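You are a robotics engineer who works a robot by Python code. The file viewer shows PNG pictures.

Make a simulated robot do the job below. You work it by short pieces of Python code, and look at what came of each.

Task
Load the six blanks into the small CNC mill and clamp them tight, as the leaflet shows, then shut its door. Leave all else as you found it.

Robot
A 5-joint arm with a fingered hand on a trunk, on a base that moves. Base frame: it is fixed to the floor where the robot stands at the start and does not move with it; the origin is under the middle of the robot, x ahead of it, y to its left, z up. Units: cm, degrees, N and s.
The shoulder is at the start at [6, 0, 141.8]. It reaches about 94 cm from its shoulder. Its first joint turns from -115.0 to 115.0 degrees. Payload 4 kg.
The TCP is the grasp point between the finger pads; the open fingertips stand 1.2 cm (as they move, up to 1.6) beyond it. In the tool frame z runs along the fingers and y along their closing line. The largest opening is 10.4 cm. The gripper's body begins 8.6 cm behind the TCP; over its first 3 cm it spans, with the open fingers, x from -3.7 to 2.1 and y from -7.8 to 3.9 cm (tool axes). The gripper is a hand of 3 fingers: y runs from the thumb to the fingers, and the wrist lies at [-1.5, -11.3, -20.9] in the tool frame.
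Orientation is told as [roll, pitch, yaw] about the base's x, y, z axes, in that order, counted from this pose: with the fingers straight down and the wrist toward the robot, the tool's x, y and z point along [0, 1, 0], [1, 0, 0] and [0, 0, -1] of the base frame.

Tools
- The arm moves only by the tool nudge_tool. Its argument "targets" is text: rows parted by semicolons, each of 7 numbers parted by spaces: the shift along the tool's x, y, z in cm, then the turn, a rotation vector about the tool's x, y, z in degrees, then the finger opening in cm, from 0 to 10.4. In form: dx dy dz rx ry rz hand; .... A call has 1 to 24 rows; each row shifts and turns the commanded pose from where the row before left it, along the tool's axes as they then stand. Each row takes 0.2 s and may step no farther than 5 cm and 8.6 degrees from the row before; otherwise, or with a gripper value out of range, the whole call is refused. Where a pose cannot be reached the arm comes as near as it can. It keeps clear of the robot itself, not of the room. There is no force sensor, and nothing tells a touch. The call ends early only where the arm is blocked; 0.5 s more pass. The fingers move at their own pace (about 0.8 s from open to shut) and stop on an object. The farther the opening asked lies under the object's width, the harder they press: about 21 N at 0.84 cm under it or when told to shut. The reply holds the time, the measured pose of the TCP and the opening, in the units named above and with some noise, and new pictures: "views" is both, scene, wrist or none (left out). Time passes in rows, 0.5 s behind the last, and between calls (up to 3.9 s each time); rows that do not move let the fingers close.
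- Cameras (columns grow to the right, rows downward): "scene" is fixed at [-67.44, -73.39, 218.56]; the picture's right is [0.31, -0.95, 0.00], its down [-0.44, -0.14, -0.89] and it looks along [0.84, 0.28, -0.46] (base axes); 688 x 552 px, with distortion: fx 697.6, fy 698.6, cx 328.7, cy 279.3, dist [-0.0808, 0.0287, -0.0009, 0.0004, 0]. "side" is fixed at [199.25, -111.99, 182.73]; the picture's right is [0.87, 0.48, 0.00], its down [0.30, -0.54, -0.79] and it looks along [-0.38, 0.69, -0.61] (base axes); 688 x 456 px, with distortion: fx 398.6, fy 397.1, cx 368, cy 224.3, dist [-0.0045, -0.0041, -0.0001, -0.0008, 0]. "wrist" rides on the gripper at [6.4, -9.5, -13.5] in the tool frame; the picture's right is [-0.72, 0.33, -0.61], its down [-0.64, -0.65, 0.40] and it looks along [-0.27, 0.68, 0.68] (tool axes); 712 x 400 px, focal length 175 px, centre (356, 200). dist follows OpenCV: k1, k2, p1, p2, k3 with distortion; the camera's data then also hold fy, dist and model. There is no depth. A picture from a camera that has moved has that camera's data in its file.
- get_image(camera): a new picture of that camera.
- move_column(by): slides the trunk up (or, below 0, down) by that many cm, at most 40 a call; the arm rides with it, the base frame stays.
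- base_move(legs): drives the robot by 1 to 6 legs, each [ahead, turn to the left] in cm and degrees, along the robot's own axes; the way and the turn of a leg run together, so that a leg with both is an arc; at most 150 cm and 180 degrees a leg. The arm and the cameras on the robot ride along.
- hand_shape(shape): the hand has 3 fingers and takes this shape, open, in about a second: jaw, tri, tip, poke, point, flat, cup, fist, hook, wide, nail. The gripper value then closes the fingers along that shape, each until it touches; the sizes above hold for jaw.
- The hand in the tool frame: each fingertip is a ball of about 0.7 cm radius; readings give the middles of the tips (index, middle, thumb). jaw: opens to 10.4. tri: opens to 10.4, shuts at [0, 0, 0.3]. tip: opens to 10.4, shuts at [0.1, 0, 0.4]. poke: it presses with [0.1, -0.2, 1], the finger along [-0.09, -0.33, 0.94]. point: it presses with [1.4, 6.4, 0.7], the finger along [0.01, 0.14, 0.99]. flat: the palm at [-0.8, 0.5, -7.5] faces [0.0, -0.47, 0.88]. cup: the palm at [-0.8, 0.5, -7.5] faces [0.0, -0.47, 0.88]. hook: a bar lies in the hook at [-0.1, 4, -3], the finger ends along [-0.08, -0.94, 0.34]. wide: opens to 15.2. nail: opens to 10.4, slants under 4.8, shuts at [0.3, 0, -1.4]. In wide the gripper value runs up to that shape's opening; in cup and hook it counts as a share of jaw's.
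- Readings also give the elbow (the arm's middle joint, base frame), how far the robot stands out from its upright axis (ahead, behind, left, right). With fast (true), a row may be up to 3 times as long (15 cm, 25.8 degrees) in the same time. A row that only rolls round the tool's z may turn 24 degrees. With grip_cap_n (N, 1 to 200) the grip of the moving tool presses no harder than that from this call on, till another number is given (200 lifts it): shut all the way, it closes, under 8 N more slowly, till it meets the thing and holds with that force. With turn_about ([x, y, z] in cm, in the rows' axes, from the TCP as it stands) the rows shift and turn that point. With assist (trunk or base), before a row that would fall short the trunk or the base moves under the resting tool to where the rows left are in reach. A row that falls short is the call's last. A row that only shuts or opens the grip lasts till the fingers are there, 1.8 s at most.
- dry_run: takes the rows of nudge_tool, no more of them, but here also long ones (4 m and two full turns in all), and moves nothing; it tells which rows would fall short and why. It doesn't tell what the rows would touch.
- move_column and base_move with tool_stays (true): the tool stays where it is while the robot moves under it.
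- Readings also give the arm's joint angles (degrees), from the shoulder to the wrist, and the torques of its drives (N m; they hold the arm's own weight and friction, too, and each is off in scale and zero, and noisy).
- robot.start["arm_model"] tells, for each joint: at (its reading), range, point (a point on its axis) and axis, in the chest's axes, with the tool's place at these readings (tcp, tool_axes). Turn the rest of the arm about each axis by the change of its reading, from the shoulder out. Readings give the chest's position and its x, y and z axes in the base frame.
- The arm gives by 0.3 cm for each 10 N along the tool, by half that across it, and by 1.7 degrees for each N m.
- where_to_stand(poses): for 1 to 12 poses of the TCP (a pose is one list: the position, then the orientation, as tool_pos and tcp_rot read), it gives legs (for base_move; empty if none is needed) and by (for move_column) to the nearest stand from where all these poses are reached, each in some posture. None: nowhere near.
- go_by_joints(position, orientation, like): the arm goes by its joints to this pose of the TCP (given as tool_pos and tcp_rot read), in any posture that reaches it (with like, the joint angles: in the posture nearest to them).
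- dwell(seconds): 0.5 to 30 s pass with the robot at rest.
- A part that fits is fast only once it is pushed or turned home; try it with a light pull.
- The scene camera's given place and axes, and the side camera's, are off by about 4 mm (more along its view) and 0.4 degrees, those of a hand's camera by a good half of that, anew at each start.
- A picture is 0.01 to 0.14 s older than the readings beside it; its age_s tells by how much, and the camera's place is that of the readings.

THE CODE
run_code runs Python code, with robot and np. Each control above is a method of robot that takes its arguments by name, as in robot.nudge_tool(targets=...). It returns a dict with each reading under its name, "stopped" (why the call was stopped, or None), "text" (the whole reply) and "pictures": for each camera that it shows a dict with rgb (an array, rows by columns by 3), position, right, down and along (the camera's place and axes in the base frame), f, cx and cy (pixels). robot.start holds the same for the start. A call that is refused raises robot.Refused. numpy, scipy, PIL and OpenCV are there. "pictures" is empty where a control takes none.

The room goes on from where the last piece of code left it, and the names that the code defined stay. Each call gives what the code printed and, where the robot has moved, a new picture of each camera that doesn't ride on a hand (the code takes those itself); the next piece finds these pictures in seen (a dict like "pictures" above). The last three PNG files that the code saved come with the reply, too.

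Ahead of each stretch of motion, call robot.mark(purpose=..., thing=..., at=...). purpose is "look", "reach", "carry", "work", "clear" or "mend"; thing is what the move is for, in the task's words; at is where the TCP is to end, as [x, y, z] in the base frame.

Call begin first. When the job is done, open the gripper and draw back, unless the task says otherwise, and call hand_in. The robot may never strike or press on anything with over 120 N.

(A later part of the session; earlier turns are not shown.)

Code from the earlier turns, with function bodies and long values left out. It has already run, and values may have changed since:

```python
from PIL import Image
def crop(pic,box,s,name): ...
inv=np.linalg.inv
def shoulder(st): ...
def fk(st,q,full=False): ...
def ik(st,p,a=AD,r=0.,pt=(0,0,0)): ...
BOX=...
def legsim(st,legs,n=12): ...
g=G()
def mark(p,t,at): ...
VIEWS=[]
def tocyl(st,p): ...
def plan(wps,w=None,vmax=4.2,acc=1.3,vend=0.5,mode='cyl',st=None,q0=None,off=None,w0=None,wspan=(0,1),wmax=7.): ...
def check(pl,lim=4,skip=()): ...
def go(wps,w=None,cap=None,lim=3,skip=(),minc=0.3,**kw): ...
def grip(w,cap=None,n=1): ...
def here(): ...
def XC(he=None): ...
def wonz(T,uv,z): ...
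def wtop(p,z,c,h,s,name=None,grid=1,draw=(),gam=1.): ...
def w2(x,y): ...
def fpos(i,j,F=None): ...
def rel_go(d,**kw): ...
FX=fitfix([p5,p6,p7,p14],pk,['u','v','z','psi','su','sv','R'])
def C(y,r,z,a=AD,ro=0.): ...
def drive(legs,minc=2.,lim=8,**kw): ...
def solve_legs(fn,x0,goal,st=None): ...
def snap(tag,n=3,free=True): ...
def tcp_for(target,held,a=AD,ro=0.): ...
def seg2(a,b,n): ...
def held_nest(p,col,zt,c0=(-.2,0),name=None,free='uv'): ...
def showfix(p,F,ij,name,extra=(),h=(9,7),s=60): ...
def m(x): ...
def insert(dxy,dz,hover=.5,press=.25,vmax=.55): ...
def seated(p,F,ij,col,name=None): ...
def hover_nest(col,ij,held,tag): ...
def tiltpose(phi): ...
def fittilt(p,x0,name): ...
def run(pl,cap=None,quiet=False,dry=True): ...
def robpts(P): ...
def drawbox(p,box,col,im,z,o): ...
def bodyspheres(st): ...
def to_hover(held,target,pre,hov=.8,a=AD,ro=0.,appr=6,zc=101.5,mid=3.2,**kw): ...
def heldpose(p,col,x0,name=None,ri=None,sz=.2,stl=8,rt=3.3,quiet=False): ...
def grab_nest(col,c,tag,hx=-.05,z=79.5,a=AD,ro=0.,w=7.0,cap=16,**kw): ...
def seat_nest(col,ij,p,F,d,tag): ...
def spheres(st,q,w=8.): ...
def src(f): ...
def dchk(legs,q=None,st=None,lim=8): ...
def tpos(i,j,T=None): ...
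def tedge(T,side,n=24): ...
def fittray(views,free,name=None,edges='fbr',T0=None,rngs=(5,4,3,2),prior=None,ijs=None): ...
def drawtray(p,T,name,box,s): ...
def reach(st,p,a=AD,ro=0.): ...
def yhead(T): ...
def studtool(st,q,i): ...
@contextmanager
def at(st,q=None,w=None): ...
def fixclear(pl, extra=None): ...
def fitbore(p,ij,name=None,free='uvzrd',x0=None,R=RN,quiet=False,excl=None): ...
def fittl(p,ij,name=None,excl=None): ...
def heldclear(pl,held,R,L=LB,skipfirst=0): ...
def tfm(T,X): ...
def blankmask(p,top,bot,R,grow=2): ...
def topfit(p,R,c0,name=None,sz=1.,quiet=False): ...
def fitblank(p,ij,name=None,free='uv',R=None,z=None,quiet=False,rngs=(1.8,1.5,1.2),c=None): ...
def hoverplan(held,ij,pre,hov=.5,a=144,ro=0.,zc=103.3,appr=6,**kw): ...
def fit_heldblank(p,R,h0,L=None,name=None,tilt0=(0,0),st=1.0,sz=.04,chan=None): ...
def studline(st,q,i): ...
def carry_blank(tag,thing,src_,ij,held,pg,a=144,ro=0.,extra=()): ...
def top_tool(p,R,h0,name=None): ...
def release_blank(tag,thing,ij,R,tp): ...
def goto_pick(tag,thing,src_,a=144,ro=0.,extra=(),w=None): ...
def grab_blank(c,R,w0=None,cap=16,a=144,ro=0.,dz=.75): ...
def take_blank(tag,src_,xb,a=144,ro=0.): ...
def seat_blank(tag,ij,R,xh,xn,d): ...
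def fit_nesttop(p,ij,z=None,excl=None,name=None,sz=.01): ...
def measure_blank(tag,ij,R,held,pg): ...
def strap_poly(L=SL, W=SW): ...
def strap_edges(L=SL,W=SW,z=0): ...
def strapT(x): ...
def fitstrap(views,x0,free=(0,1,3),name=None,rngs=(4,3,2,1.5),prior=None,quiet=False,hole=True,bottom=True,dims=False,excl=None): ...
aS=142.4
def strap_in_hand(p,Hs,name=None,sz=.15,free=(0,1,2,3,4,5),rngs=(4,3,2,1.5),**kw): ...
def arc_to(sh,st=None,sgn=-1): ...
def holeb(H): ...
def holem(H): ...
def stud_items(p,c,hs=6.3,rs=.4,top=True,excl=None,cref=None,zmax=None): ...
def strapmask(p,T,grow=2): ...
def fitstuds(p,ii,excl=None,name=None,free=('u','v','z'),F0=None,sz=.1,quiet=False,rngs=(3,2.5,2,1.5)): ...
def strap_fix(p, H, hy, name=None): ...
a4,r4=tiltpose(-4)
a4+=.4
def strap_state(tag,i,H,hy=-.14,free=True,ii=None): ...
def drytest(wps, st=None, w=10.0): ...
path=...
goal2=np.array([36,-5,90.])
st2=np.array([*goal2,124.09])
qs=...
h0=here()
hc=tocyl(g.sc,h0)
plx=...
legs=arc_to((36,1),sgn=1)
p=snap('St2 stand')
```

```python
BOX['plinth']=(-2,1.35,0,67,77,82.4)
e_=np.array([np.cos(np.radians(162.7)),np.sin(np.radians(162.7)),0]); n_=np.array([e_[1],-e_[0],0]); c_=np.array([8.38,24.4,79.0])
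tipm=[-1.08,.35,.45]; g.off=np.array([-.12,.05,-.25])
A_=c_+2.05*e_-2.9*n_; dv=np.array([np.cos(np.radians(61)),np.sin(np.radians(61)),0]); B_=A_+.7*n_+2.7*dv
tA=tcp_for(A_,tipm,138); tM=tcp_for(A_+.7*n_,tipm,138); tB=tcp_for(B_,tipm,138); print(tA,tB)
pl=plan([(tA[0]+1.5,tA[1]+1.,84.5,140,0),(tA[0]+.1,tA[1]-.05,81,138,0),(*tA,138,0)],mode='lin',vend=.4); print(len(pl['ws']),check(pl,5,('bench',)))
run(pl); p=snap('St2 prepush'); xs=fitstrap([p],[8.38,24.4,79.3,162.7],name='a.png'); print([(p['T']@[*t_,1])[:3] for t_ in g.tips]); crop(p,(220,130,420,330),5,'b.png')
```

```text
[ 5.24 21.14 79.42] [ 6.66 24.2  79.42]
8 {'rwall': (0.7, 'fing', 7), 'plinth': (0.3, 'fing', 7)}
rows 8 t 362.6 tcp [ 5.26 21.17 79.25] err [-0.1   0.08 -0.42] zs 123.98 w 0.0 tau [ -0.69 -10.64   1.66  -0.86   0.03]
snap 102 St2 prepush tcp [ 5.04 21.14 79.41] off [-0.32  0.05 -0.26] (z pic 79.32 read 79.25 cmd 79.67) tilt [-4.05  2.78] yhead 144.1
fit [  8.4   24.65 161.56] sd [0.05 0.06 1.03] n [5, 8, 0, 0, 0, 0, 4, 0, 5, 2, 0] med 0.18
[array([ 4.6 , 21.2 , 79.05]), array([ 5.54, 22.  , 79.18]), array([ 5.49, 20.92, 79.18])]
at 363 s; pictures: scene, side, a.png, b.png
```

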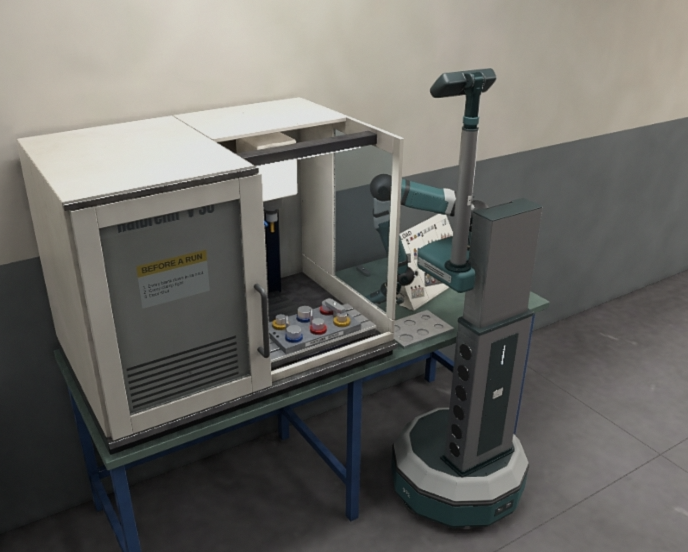

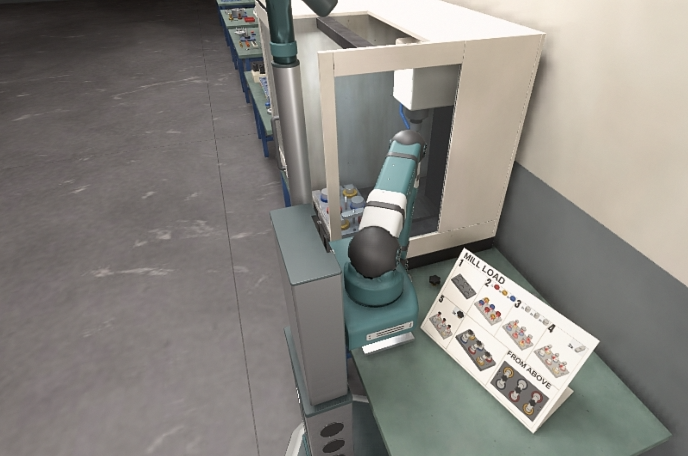

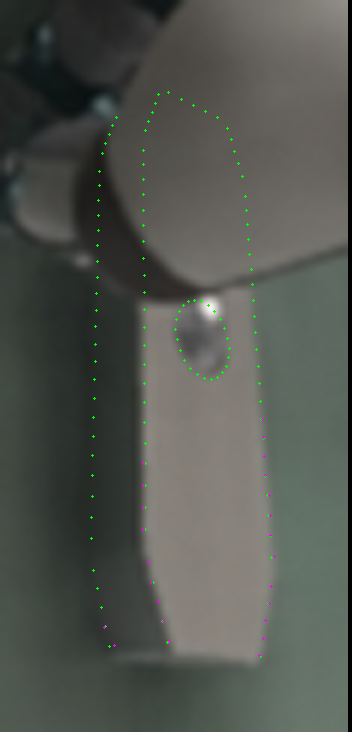

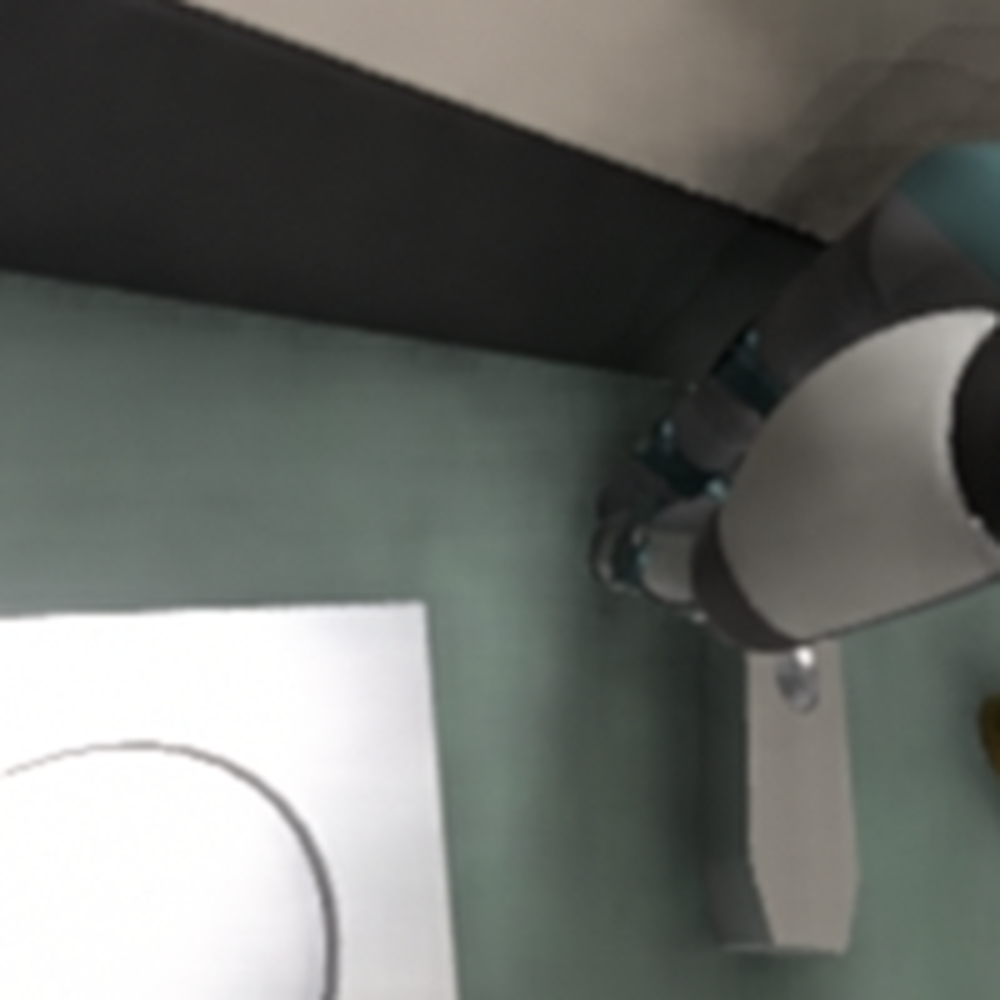

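```python
mark('work','strap',here()+1.15*n_+2.7*dv)
h0=here()+[0,0,-.2]
pl=plan([(*(h0+1.1*n_),138,0),(*(h0+1.1*n_+2.7*dv),138,0)],mode='lin',vmax=.8,vend=.4); print(len(pl['ws']),check(pl,5,('bench',))); run(pl)
p=snap('St2 pushed',free=False); crop(p,(220,130,420,330),5,'b.png'); wtop(p,79.3,[9,27],8,60,'a.png',grid=1)
```

```text
5 {'rwall': (1.0, 'fing', 0), 'plinth': (0.5, 'fing', 0)}
rows 5 t 364.1 tcp [ 6.9  24.56 79.2 ] err [-0.1   0.06 -0.27] zs 123.98 w 0.0 tau [  0.27 -10.44   1.29  -0.63  -0.05]
snap 103 St2 pushed tcp [ 6.77 24.63 79.19] off [-0.23  0.13 -0.27] (z pic 79.19 read 79.20 cmd 79.47) tilt [-4.   3.3] yhead 138.5
at 364 s; pictures: scene, side, b.png, a.png
```

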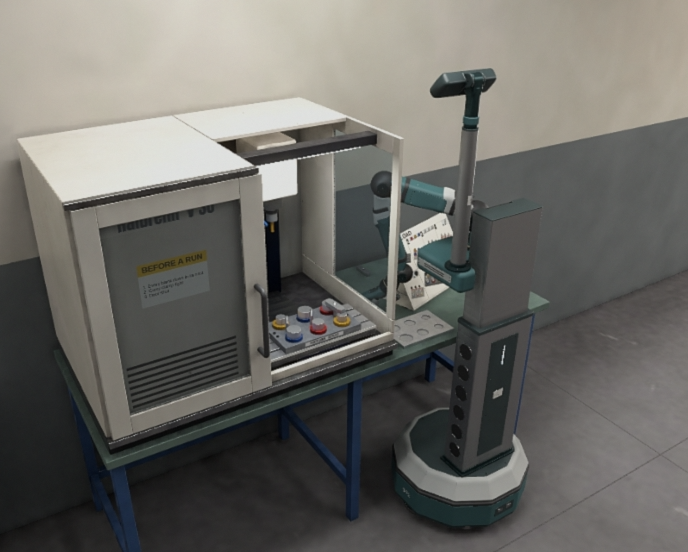

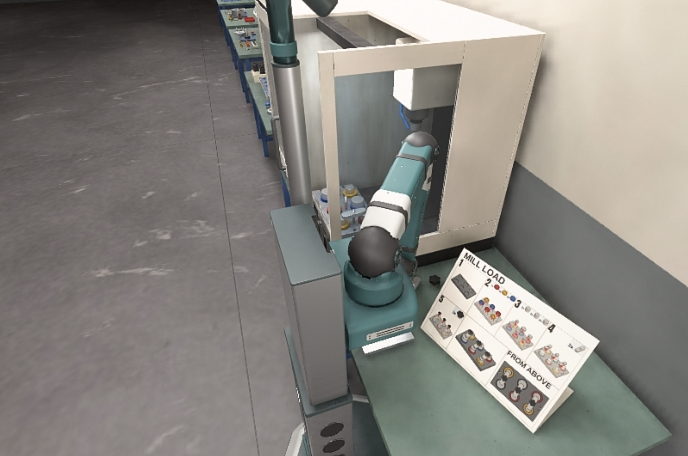

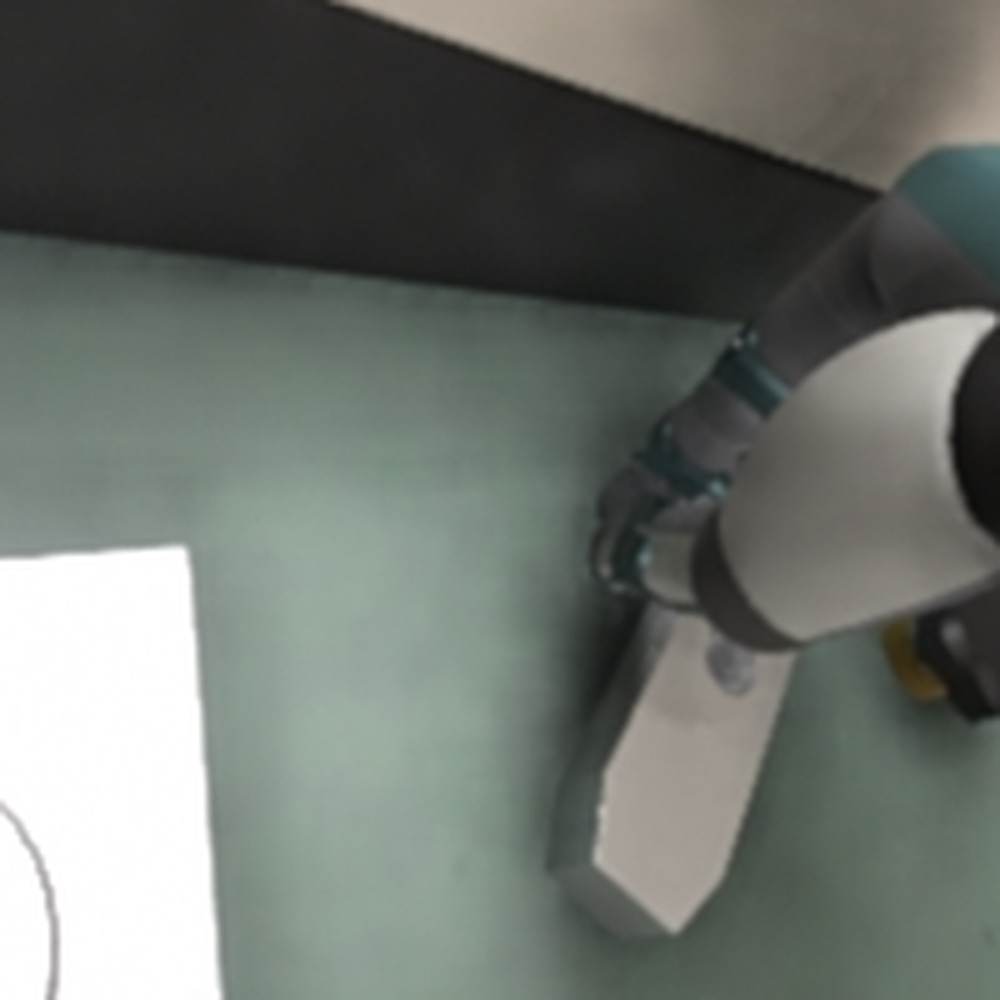

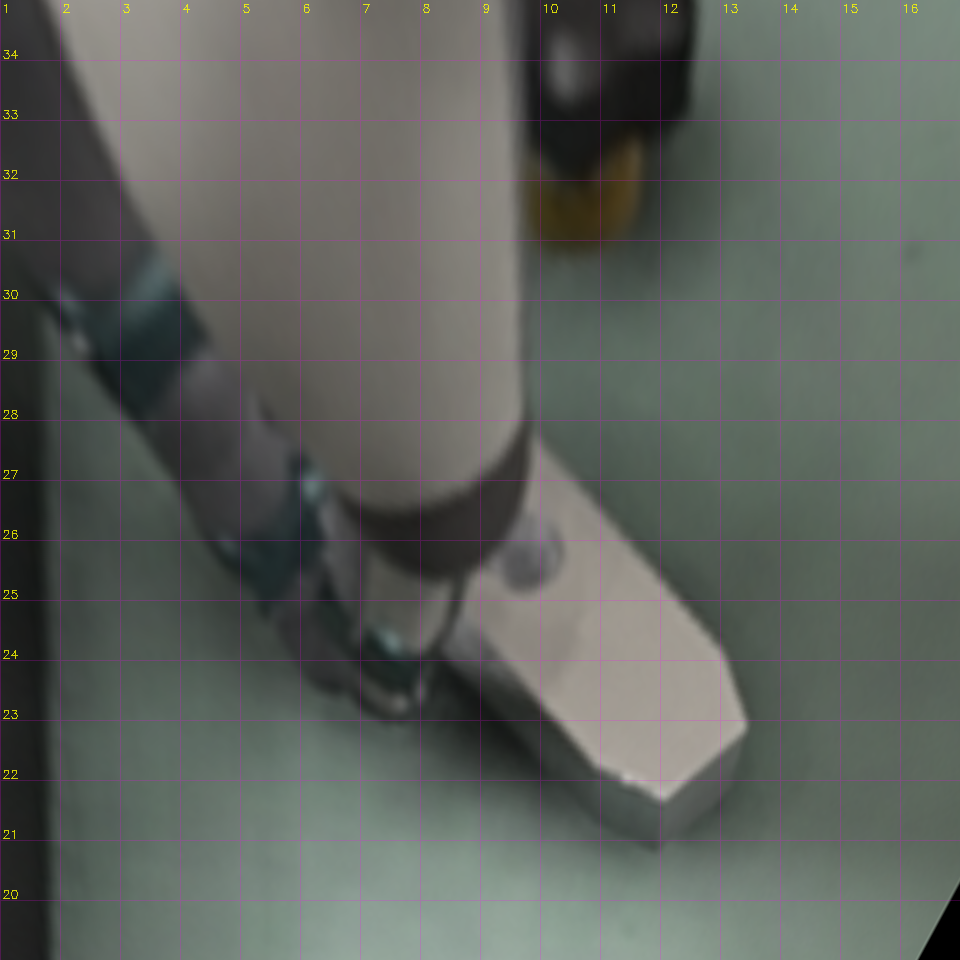

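```python
mark('reach','strap',[9.7,25.8,79.3]); g.off=np.array([-.2,.1,-.3])
h0=here(); t=tcp_for([9.7,25.8,81.6],[-.15,-.1,0],aS)
pl=plan([(*(h0+[-.1,-.15,1.9]),139,0),((h0[0]+t[0])/2,(h0[1]+t[1])/2,82,141,0),(*t,aS,0)],mode='lin',w=10.4,wspan=(.4,1),vmax=1.1,vend=.4); print(len(pl['ws']),check(pl,5,('bench',))); run(pl)
p=snap('St2 pre'); print(g.w,g.tips.tolist()); xs=fitstrap([p],[9.7,25.8,79.3,131.3],name='a.png')
```

```text
6 {'rwall': (2.4, 'fing', 1), 'plinth': (2.0, 'fing', 0)}
rows 6 t 365.8 tcp [ 9.67 25.79 81.74] err [-0.05  0.12 -0.16] zs 123.98 w 9.3 tau [ -0.02 -10.64   1.33  -0.83  -0.03]
snap 104 St2 pre tcp [ 9.59 25.83 81.73] off [-0.13  0.16 -0.17] (z pic 81.63 read 81.74 cmd 81.90) tilt [-0.6   0.48] yhead 134.3
9.3 [[0.63, 5.4, 0.42], [-1.17, 5.38, 0.47], [-0.04, -5.29, 0.31]]
fit [  9.74  25.83 129.8 ] sd [0.01 0.01 0.19] n [0, 17, 5, 5, 5, 22, 22, 5, 5, 3, 3, 24] med 0.26
at 366 s; pictures: scene, side, a.png
```

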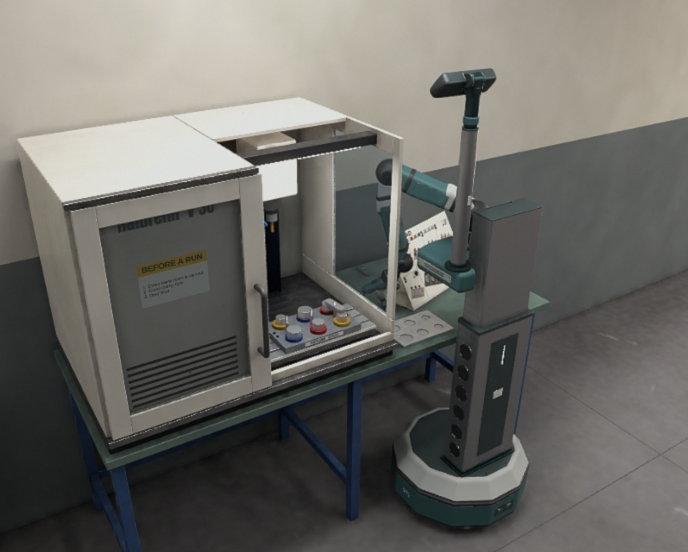

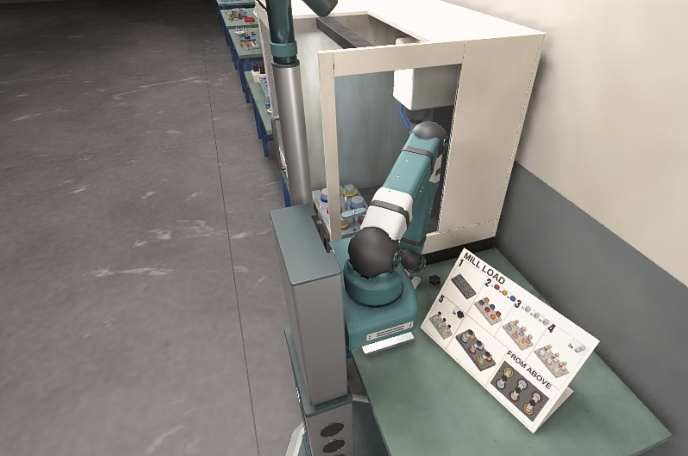

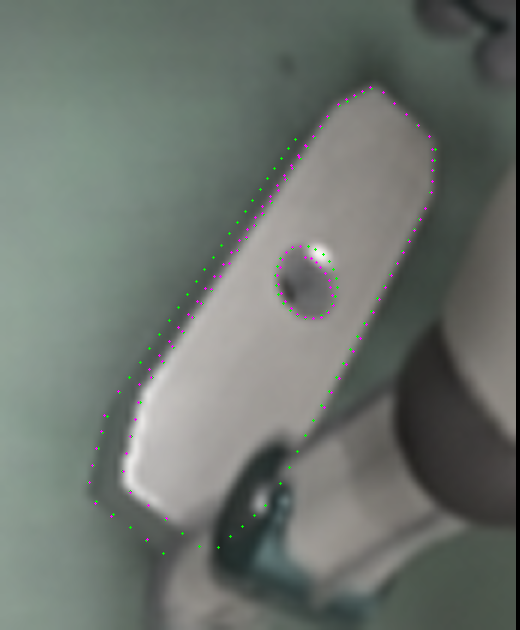

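```python
a2,r2=tiltpose(1.2); a2-=.6
t=tcp_for([xs[0],xs[1],79.3],[-.03,-.08,-.02],a2,r2); print(t)
go([(t[0],t[1],80.9,a2,r2),(*t,a2,r2)],mode='lin',skip=('bench',),vmax=.8,vend=.3)
p=snap('St2 down',free=False); print(g.w,g.tips.tolist()); xs=fitstrap([p],xs[:6],free=(0,1,3),name='a.png'); print('in hand',(inv(p['T'])@[*xs[:3],1])[:3])
for tp_ in g.tips: print((p['T']@[*tp_,1])[:3])
```

```text
[ 9.66 25.87 79.28]
near {'plinth': (2.5, 'fing', 3)}
rows 4 t 367.1 tcp [ 9.69 25.77 79.12] err [-0.1   0.06 -0.33] zs 123.98 w 9.85 tau [ -0.72 -10.32   1.17  -0.83   0.03]
snap 105 St2 down tcp [ 9.54 25.75 79.2 ] off [-0.25  0.05 -0.26] (z pic 79.24 read 79.12 cmd 79.45) tilt [-1.42 -0.35] yhead 132.4
9.85 [[0.61, 5.89, 0.35], [-1.02, 5.93, 0.44], [0.03, -6.06, 0.14]]
fit [  9.67  25.72 129.91] sd [0.01 0.02 0.18] n [0, 0, 3, 5, 5, 22, 22, 5, 5, 2, 1, 24] med 0.26
in hand [-0.07 -0.11 -0.11]
[ 5.11 29.69 78.93]
[ 6.28 30.82 78.81]
[13.6  21.26 78.98]
at 367 s; pictures: scene, side, a.png
```

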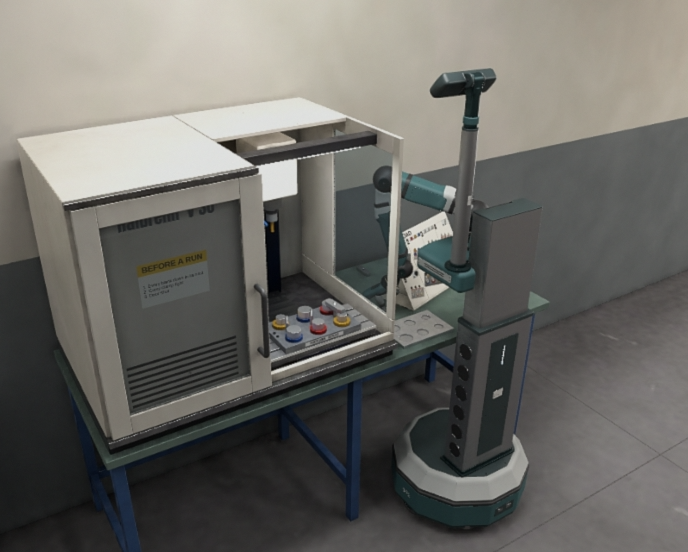

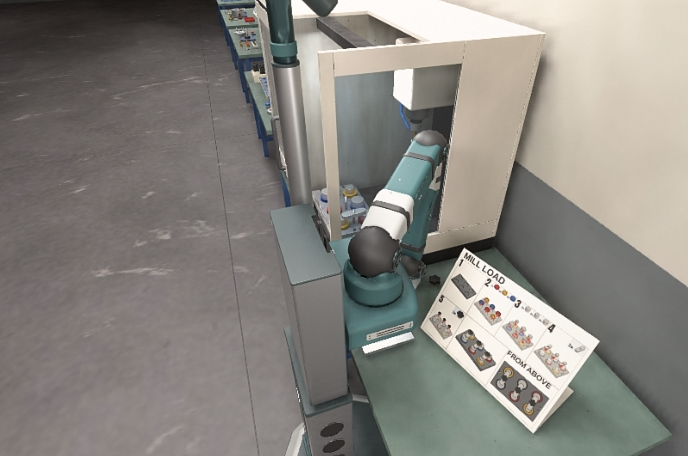

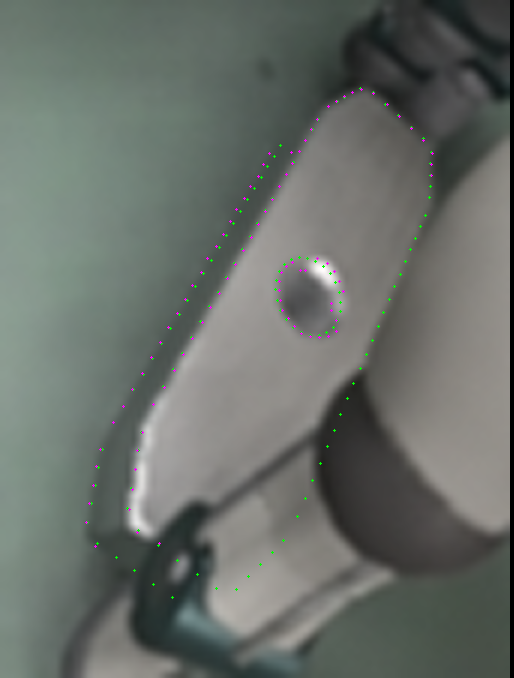

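```python
grip(7.5,14); g.hold=g.w
pg=snap('St2 gripped',free=False); print(g.tips.tolist()); xs=fitstrap([pg],xs[:6],free=(0,1,3)); Hs=inv(pg['T'])@strapT(xs); print('in hand',Hs[:3,3])
assert 8.7<g.w<9.4
mark('carry','strap',fpos(0,0)+[0,0,5.1])
h0=here(); pl=plan([(*(h0+[0,0,2]),a2,r2),(*(h0+[.8,.3,6]),a2,r2),C(38,37.6,91,a2,r2)],acc=.8); print(len(pl['ws']),check(pl,5,('bench',)),max(q[2] for q in pl['qs'])); run(pl)
p=snap('St2 lifted'); print(g.tips.tolist()); x,H=strap_fix(p,Hs,-.1,'a.png')
for l1,l2 in [(11,32),(14,30),(11,40)]:
    from scipy.optimize import fsolve
    f=lambda x:shoulder(legsim(g.sc,[[-l1,0],[-l2,x[0]],[x[1],0]])[-1])[:2]-np.array([-23.2,-48])
    x_=fsolve(f,[-75,-50]); legs=[[-l1,0],[-l2,float(x_[0])],[float(x_[1]),0]]; print(legs,dchk(legs))
```

```text
grip w 8.56 tips [[0.63, 4.95, 0.33], [-1.07, 4.94, 0.38], [0.04, -5.16, 0.25]] tcp [ 9.7  25.75 79.11] err [-0.1   0.04 -0.34] tau [ -0.58 -10.92   1.13  -0.86   0.02] None
snap 106 St2 gripped tcp [ 9.55 25.73 79.2 ] off [-0.25  0.02 -0.26] (z pic 79.24 read 79.11 cmd 79.45) tilt [-1.45 -0.33] yhead 132.4
[[0.63, 4.95, 0.33], [-1.07, 4.94, 0.38], [0.04, -5.16, 0.25]]
fit [  9.6   25.81 130.45] sd [0.02 0.02 0.2 ] n [0, 0, 3, 5, 5, 22, 22, 5, 5, 0, 1, 24] med 0.28
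in hand [-0.09  0.03 -0.1 ]
Traceback (most recent call last):
  File "code160", line 3, in <module>
    assert 8.7<g.w<9.4
           ^^^^^^^^^^^
AssertionError
at 368 s; pictures: scene, side
```

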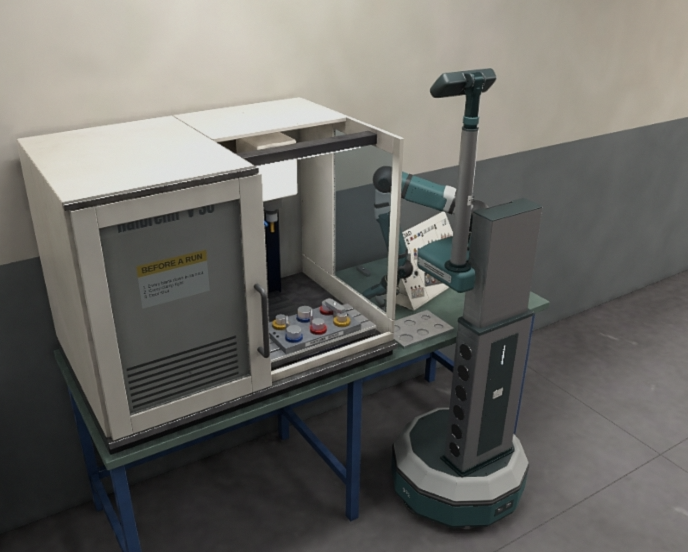

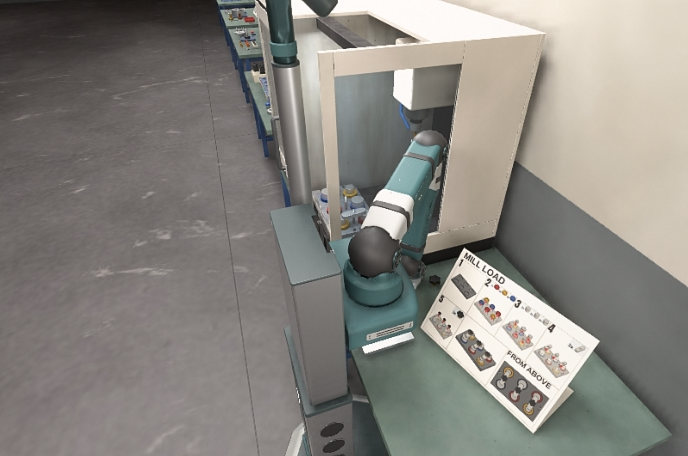

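```python
Image.fromarray(np.hstack([np.array(Image.fromarray(v['rgb'][180:310,285:385]).resize((600,780),Image.BICUBIC)) for v in (VIEWS[93],pg)])).save('b.png')
```

```text
at 368 s; pictures: b.png
```

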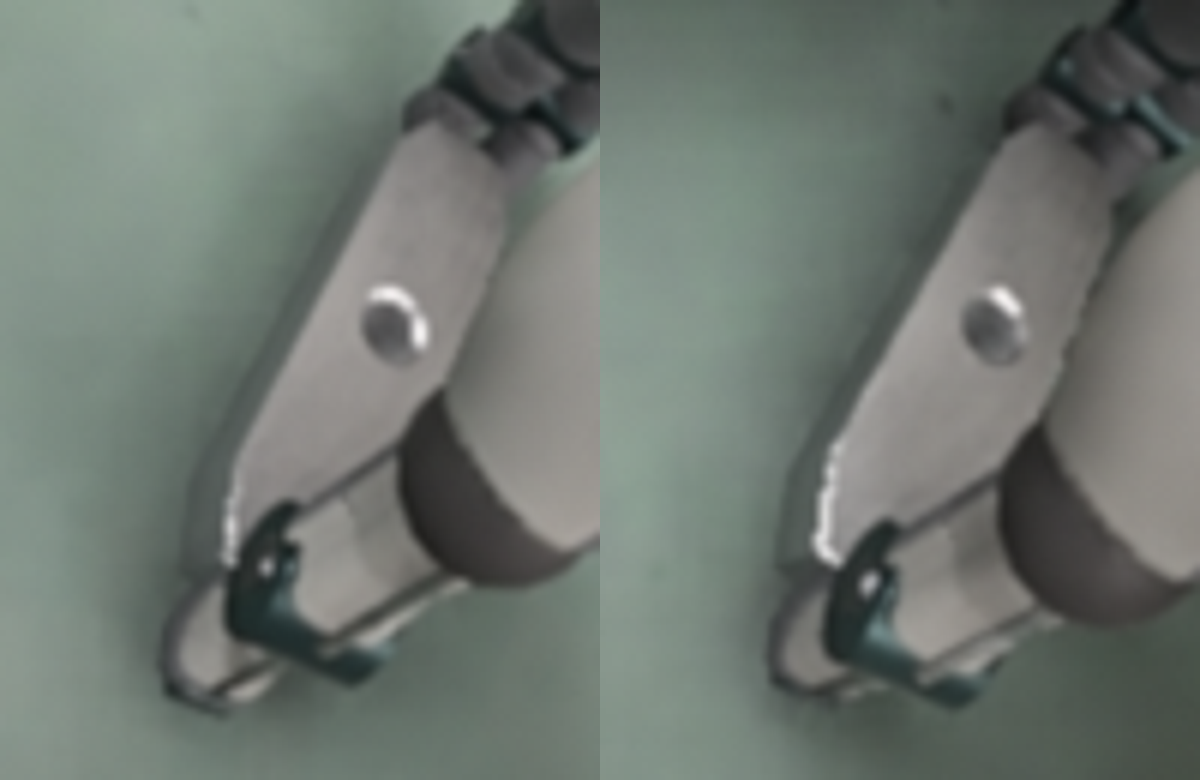

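```python
mark('carry','strap',fpos(0,0)+[0,0,5.1])
h0=here(); pl=plan([(*(h0+[0,0,2]),a2,r2),(*(h0+[.8,.3,6]),a2,r2),C(38,37.6,91,a2,r2)],acc=.8); print(len(pl['ws']),check(pl,5,('bench',)),max(q[2] for q in pl['qs'])); run(pl)
p=snap('St2 lifted'); print(g.tips.tolist()); x,H=strap_fix(p,Hs,-.05,'a.png')
from scipy.optimize import fsolve
for l1,l2 in [(11,32),(14,30),(11,40)]:
    f=lambda x:shoulder(legsim(g.sc,[[-l1,0],[-l2,x[0]],[x[1],0]])[-1])[:2]-np.array([-23.2,-48])
    x_=fsolve(f,[-75,-50]); legs=[[-l1,0],[-l2,float(x_[0])],[float(x_[1]),0]]; print(legs,dchk(legs))
```

```text
8 {'rwall': (4.2, 'fing', 0), 'plinth': (3.7, 'fing', 0)} 144.44883634366045
rows 8 t 370.2 tcp [12.63 30.22 91.04] err [ 0.02  0.07 -0.22] zs 123.98 w 8.62 tau [-0.19 -9.65 -1.2  -1.11 -0.01]
snap 107 St2 lifted tcp [12.46 30.26 91.14] off [-0.15  0.12 -0.11] (z pic 91.16 read 91.04 cmd 91.26) tilt [-1.64 -0.16] yhead 124.4
[[0.63, 4.95, 0.33], [-1.07, 4.94, 0.38], [0.0, -5.15, 0.31]]
fit [ 12.49  30.36  91.25 121.74  -0.53   2.38] sd [0.01 0.02 0.   0.26 0.46 0.62] n [0, 0, 4, 5, 5, 22, 20, 5, 5, 0, 1, 24] med 0.17
in hand [-0.08  0.06 -0.1 ] pose [ 12.49  30.36  91.25 121.74  -0.53   2.38]
height by y-constraint -0.27
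[[-11, 0], [-32, -78.68571833740097], [-47.83043926221388, 0]] {'bench': (6.2, 'col', 0), 'rwall': (7.5, 'fing', 0), 'leg2': (3.4, 'base', 0), 'bar2': (4.8, 'base', 0), 'leaf': (4.7, 'fing', 14)}
[[-14, 0], [-30, -80.51989250768791], [-48.496335450114216, 0]] {'bench': (6.5, 'col', 0), 'rwall': (7.6, 'fing', 3), 'leg2': (3.5, 'base', 0), 'bar2': (5.0, 'base', 0), 'leaf': (5.9, 'roll', 0)}
[[-11, 0], [-40, -83.77197825500174], [-41.567044532958406, 0]] {'bench': (6.2, 'col', 0), 'rwall': (7.5, 'fing', 0), 'leg2': (3.4, 'base', 0), 'bar2': (4.8, 'base', 0), 'leaf': (5.7, 'roll', 0)}
at 370 s; pictures: scene, side, a.png
```

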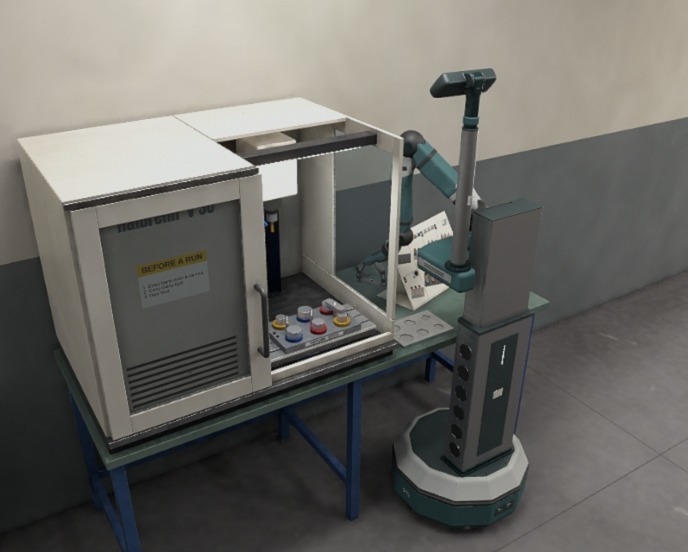

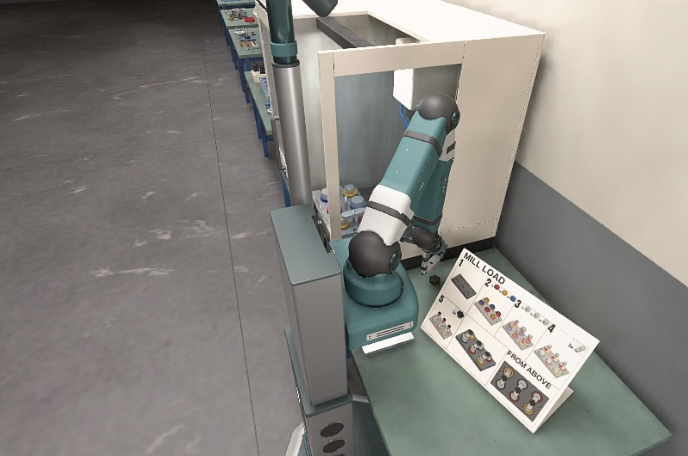

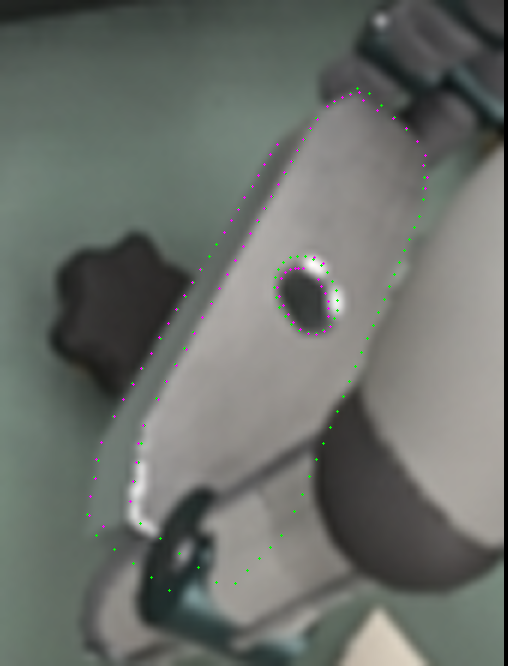

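```python
f=lambda x:shoulder(legsim(g.sc,[[-14,0],[-30,x[0]],[x[1],0]])[-1])[:2]-np.array([-23.2,-48]); x_=fsolve(f,[-75,-50]); legs=[[-14,0],[-30,float(x_[0])],[float(x_[1]),0]]
drive(legs); print(g.w)
p=snap('St2 at stand'); print(g.tips.tolist()); H[:3,3]=[-.06,0,-.16]; x,H=strap_fix(p,H,-.03,'c.png')
def hover_strap(i,H,phi,pre,gap=.45):
    a,r=tiltpose(phi) if phi else (143.,0.); a+=.2; g.off=np.array([-.05,.1,-.18])
    stud=fpos(i,0)+[0,0,FX['hs']]; t=tcp_for(stud+[0,0,gap],holeb(H),a,r); ht=tocyl(g.sc,t)
    pl=plan([C(ht[0]+k[0],k[1],k[2],a,r) for k in pre]+[C(ht[0],ht[1]-3,101.6,a,r),(*t,a,r)],acc=1.); c=check(pl,6,('bench','plate')); print(len(pl['ws']),c,fixclear(pl),max(q[2] for q in pl['qs']),'strap heading %.1f'%yhead(fk(g.sc,pl['qs'][-1])@H))
    assert all(v[0]>2 for v in c.values()); run(pl); return a,r
ph=-min(max(x[5]-1.2-1,0),4); print('phi',ph)
a4,r4=hover_strap(0,H,ph,[(-18,39,98),(-4,42,102),(0,49,102.3)])
p,H,stud,d=strap_state('St2 hover',0,H,-.03)
```

```text
legs [[-14.0, 0.0], [-30.0, -80.5], [-48.5, 0.0]] near {'bench': (6.5, 'col', 0), 'rwall': (7.6, 'fing', 3), 'leg2': (3.5, 'base', 0), 'bar2': (5.0, 'base', 0), 'leaf': (5.9, 'roll', 0)}
stand [-28.77 -47.92   9.39 124.11] shoulder [-22.85 -46.94 124.11] d [-0.08  0.18 -0.25] dq [-0.26  0.85 -0.49 -0.54  0.31]
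8.75
snap 108 St2 at stand tcp [  2.6  -19.4   91.13] off [-0.02  0.11 -0.26] (z pic 91.00 read 91.07 cmd 91.39) tilt [-0.4   1.62] yhead 43.0
[[0.57, 4.93, 0.35], [-1.09, 4.9, 0.24], [0.04, -5.25, 0.27]]
fit [  2.58 -19.46  91.29  40.58  -1.43   2.01] sd [0.02 0.02 0.   0.26 0.51 0.55] n [0, 0, 3, 5, 5, 22, 22, 5, 5, 0, 1, 24] med 0.13
in hand [-0.03 -0.06 -0.16] pose [  2.58 -19.46  91.29  40.58  -1.43   2.01]
height by y-constraint -0.12
phi 0
16 {'post': (5.4, 'fing', 4)} (2.76, 'fing', 0, 12) 145.45801570466872 strap heading 88.2
rows 16 t 381.2 tcp [-24.98  11.93 100.32] err [ 0.08 -0.06 -0.04] zs 124.11 w 8.76 tau [ -0.5  -13.11  -7.42  -1.02   0.06]
snap 109 St2 hover tcp [-25.2   12.05 100.27] off [-0.13  0.06 -0.09] (z pic 100.22 read 100.32 cmd 100.36) tilt [-0.01  0.14] yhead 90.8
[[0.57, 4.93, 0.35], [-1.09, 4.9, 0.24], [0.04, -5.25, 0.27]]
fit [-25.17  12.04 100.43  88.17  -1.83   3.55] sd [0.01 0.02 0.   0.28 0.55 0.72] n [0, 0, 5, 5, 5, 22, 20, 5, 5, 1, 1, 24] med 0.20
in hand [-0.03 -0.01 -0.16] pose [-25.17  12.04 100.43  88.17  -1.83   3.55]
height by y-constraint -0.18
fit [-25.13  11.97  92.56] sd [0.01 0.02 0.04] n [24, 24, 9, 9, 0, 7, 7, 0] med 0.14
stud [-25.12  11.99  98.63] [-25.13  11.97  92.56] hole bottom - stud [-0.12  0.02  0.56]
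at 381 s; pictures: scene, side, c.png, a.png, b.png
```

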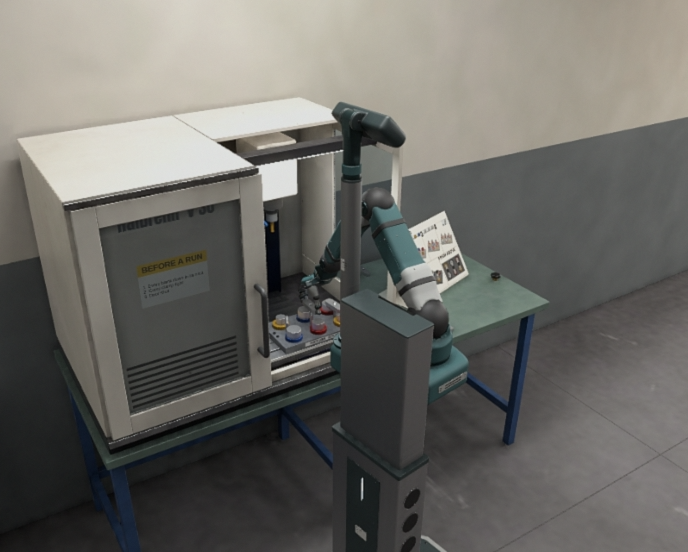

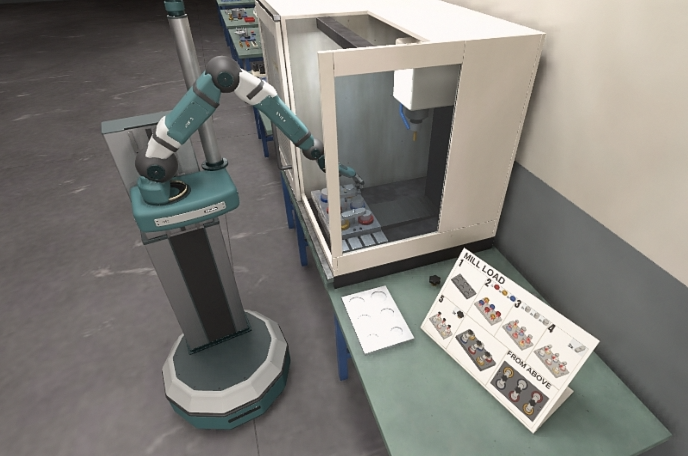

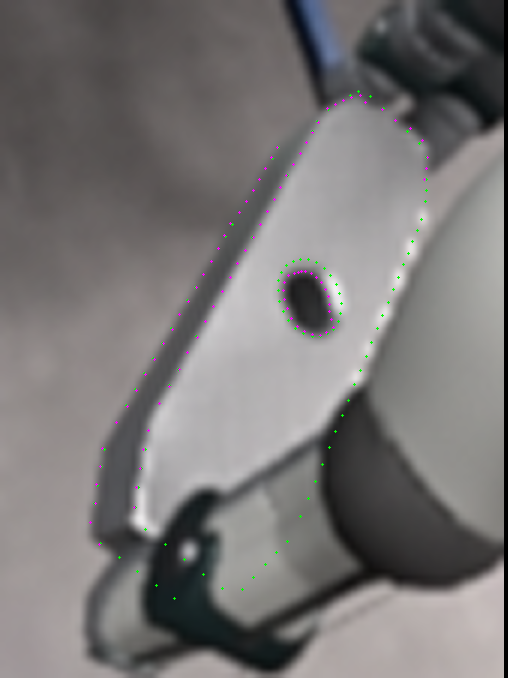

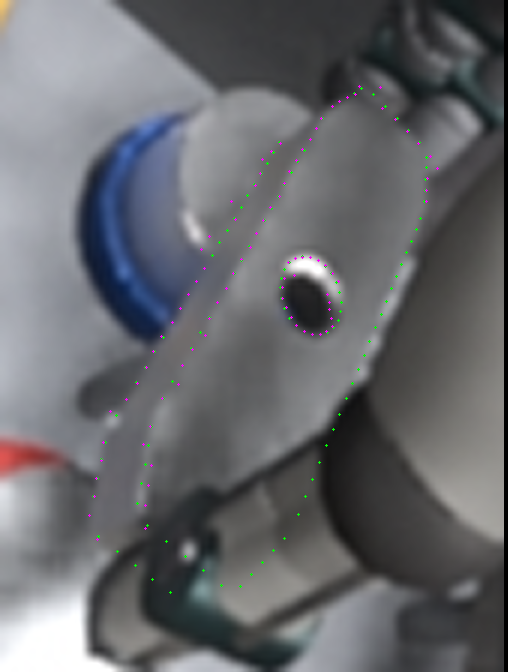

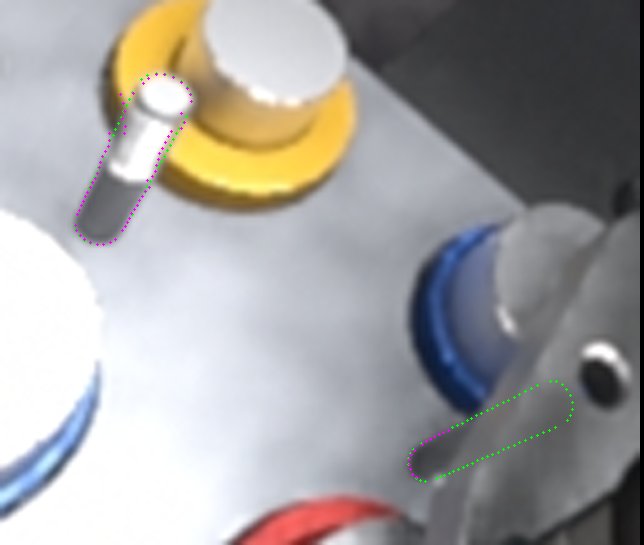

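```python
def enter_strap(p,H,stud,phi,depth=.5):
    a,r=tiltpose(phi) if phi else (143.,0.); a-=.2
    t1=tcp_for(stud+[0,0,.2],holeb(H),a,r); t2=tcp_for(stud+[0,0,-depth],holeb(H),a,r)
    go([(*t1,a,r),(*t2,a,r)],mode='lin',skip=('plate',),vmax=.33,vend=.25,wmax=2.5)
enter_strap(p,H,stud,-1.8)
p,H2,stud2,d=strap_state('St2 enter',0,H,-.03,free=False)
```

```text
rows 4 t 382.5 tcp [-25.02  11.96  99.09] err [-0.04 -0.01 -0.21] zs 124.11 w 8.65 tau [  0.03 -13.25  -6.64  -1.19   0.  ]
snap 110 St2 enter tcp [-25.08  12.02  99.06] off [-0.1   0.04 -0.25] (z pic 99.04 read 99.09 cmd 99.30) tilt [1.84 0.54] yhead 93.2
[[0.57, 4.93, 0.35], [-1.27, 4.89, 0.38], [0.08, -5.21, 0.33]]
fit [-25.14  11.96  99.22  95.67   6.36   6.45] sd [0.01 0.02 0.   0.54 0.61 1.  ] n [0, 1, 5, 5, 19, 22, 5, 5, 0, 1, 24] med 0.33
in hand [ 0.05 -0.05 -0.16] pose [-25.14  11.96  99.22  95.67   6.36   6.45]
height by y-constraint -0.13
fit [-25.11  11.89  92.4 ] sd [0.01 0.02 0.04] n [24, 24, 9, 9, 0, 6, 8, 0] med 0.11
stud [-25.1   11.89  98.47] [-25.11  11.89  92.4 ] hole bottom - stud [-0.19  0.19 -0.48]
at 382 s; pictures: scene, side, a.png, b.png
```

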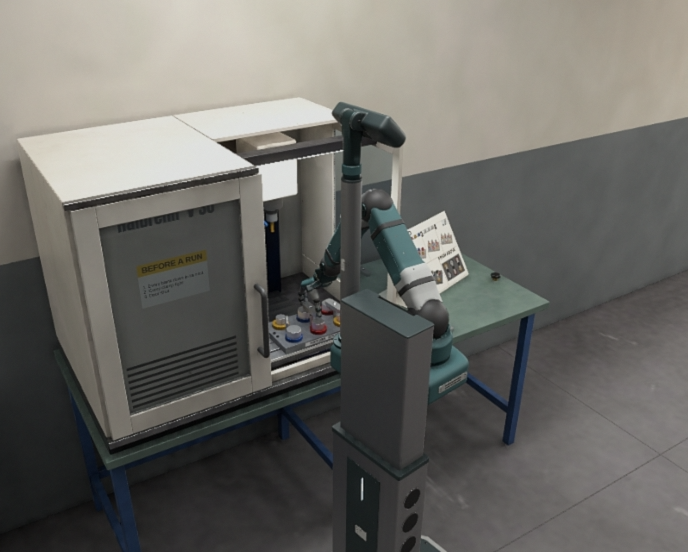

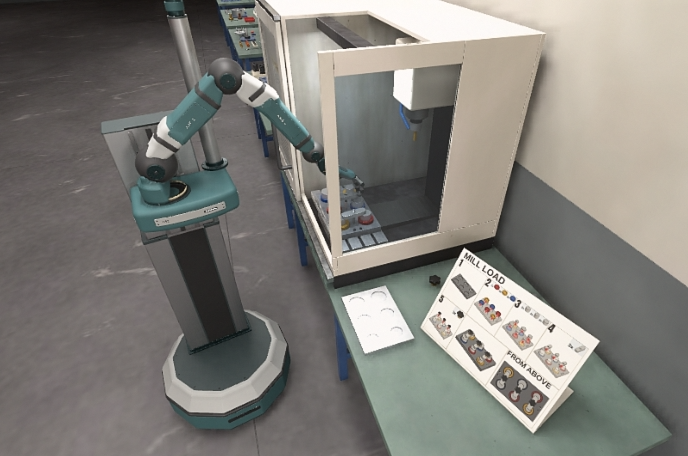

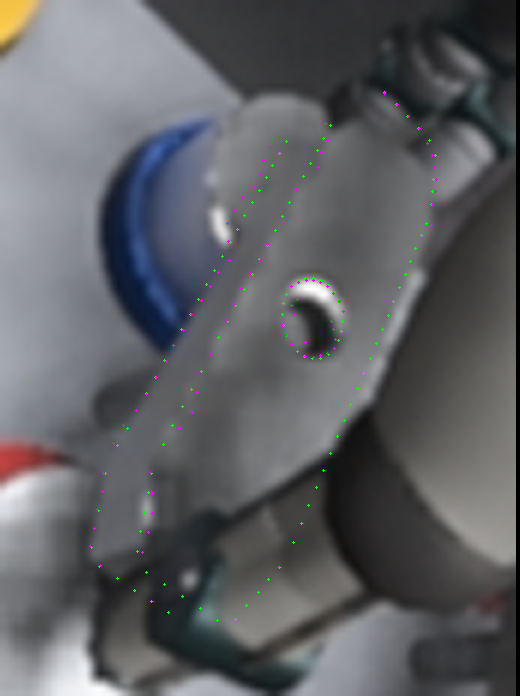

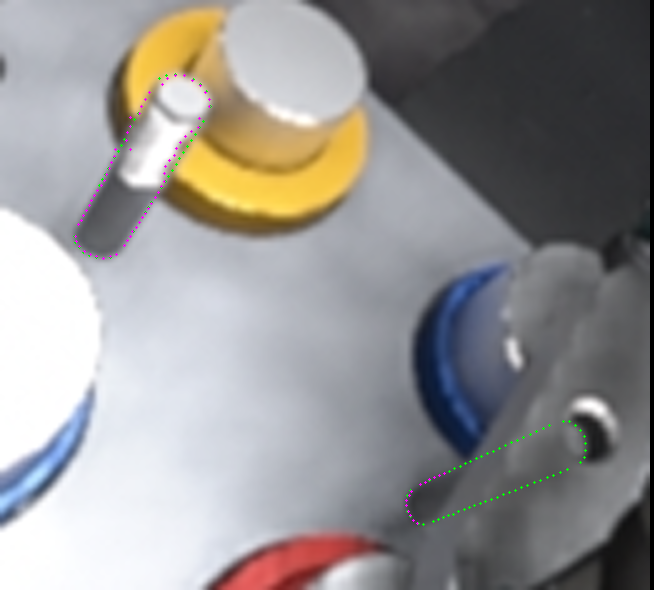

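```python
rel_go([0,0,-1.45],vmax=.5,vend=.25)
p1=snap('St2 down',free=False); print(g.tips.tolist())
assert g.err[2]<.25
mark('clear','strap',here()+[0,-1,4]); g.hold=None; grip(10.3)
p=snap('St2 released',free=False); print(g.tips.tolist())
xs=fitstrap([p],[-25.1,11.95,97.55,90.6],free=(0,1,3),hole=False)
Image.fromarray(np.hstack([np.array(Image.fromarray(v['rgb'][170:320,270:390]).resize((720,900),Image.BICUBIC)) for v in (p1,p)])).save('b.png')
```

```text
rows 3 t 383.5 tcp [-25.01  12.02  97.56] err [-0.03  0.05 -0.29] zs 124.11 w 8.53 tau [ -0.11 -13.66  -6.95  -1.45  -0.01]
snap 111 St2 down tcp [-25.05  12.05  97.49] off [-0.06  0.07 -0.36] (z pic 97.46 read 97.56 cmd 97.85) tilt [1.85 0.53] yhead 93.2
[[0.71, 4.85, 0.39], [-1.27, 4.89, 0.38], [-0.05, -5.18, 0.33]]
grip w 10.07 tips [[0.65, 5.69, 0.39], [-1.14, 5.96, 0.38], [0.05, -6.05, 0.22]] tcp [-25.02  12.05  97.55] err [-0.04  0.08 -0.3 ] tau [ -0.44 -12.39  -5.43  -0.69   0.  ] None
snap 112 St2 released tcp [-25.06  12.07  97.49] off [-0.07  0.1  -0.37] (z pic 97.45 read 97.55 cmd 97.85) tilt [1.85 0.55] yhead 93.2
[[0.65, 5.69, 0.39], [-1.14, 5.96, 0.38], [0.05, -6.05, 0.22]]
fit [-25.02  11.95  91.69] sd [0.01 0.02 0.26] n [0, 0, 5, 5, 5, 21, 19, 5, 5, 1, 2] med 0.40
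at 385 s; pictures: scene, side, b.png
```

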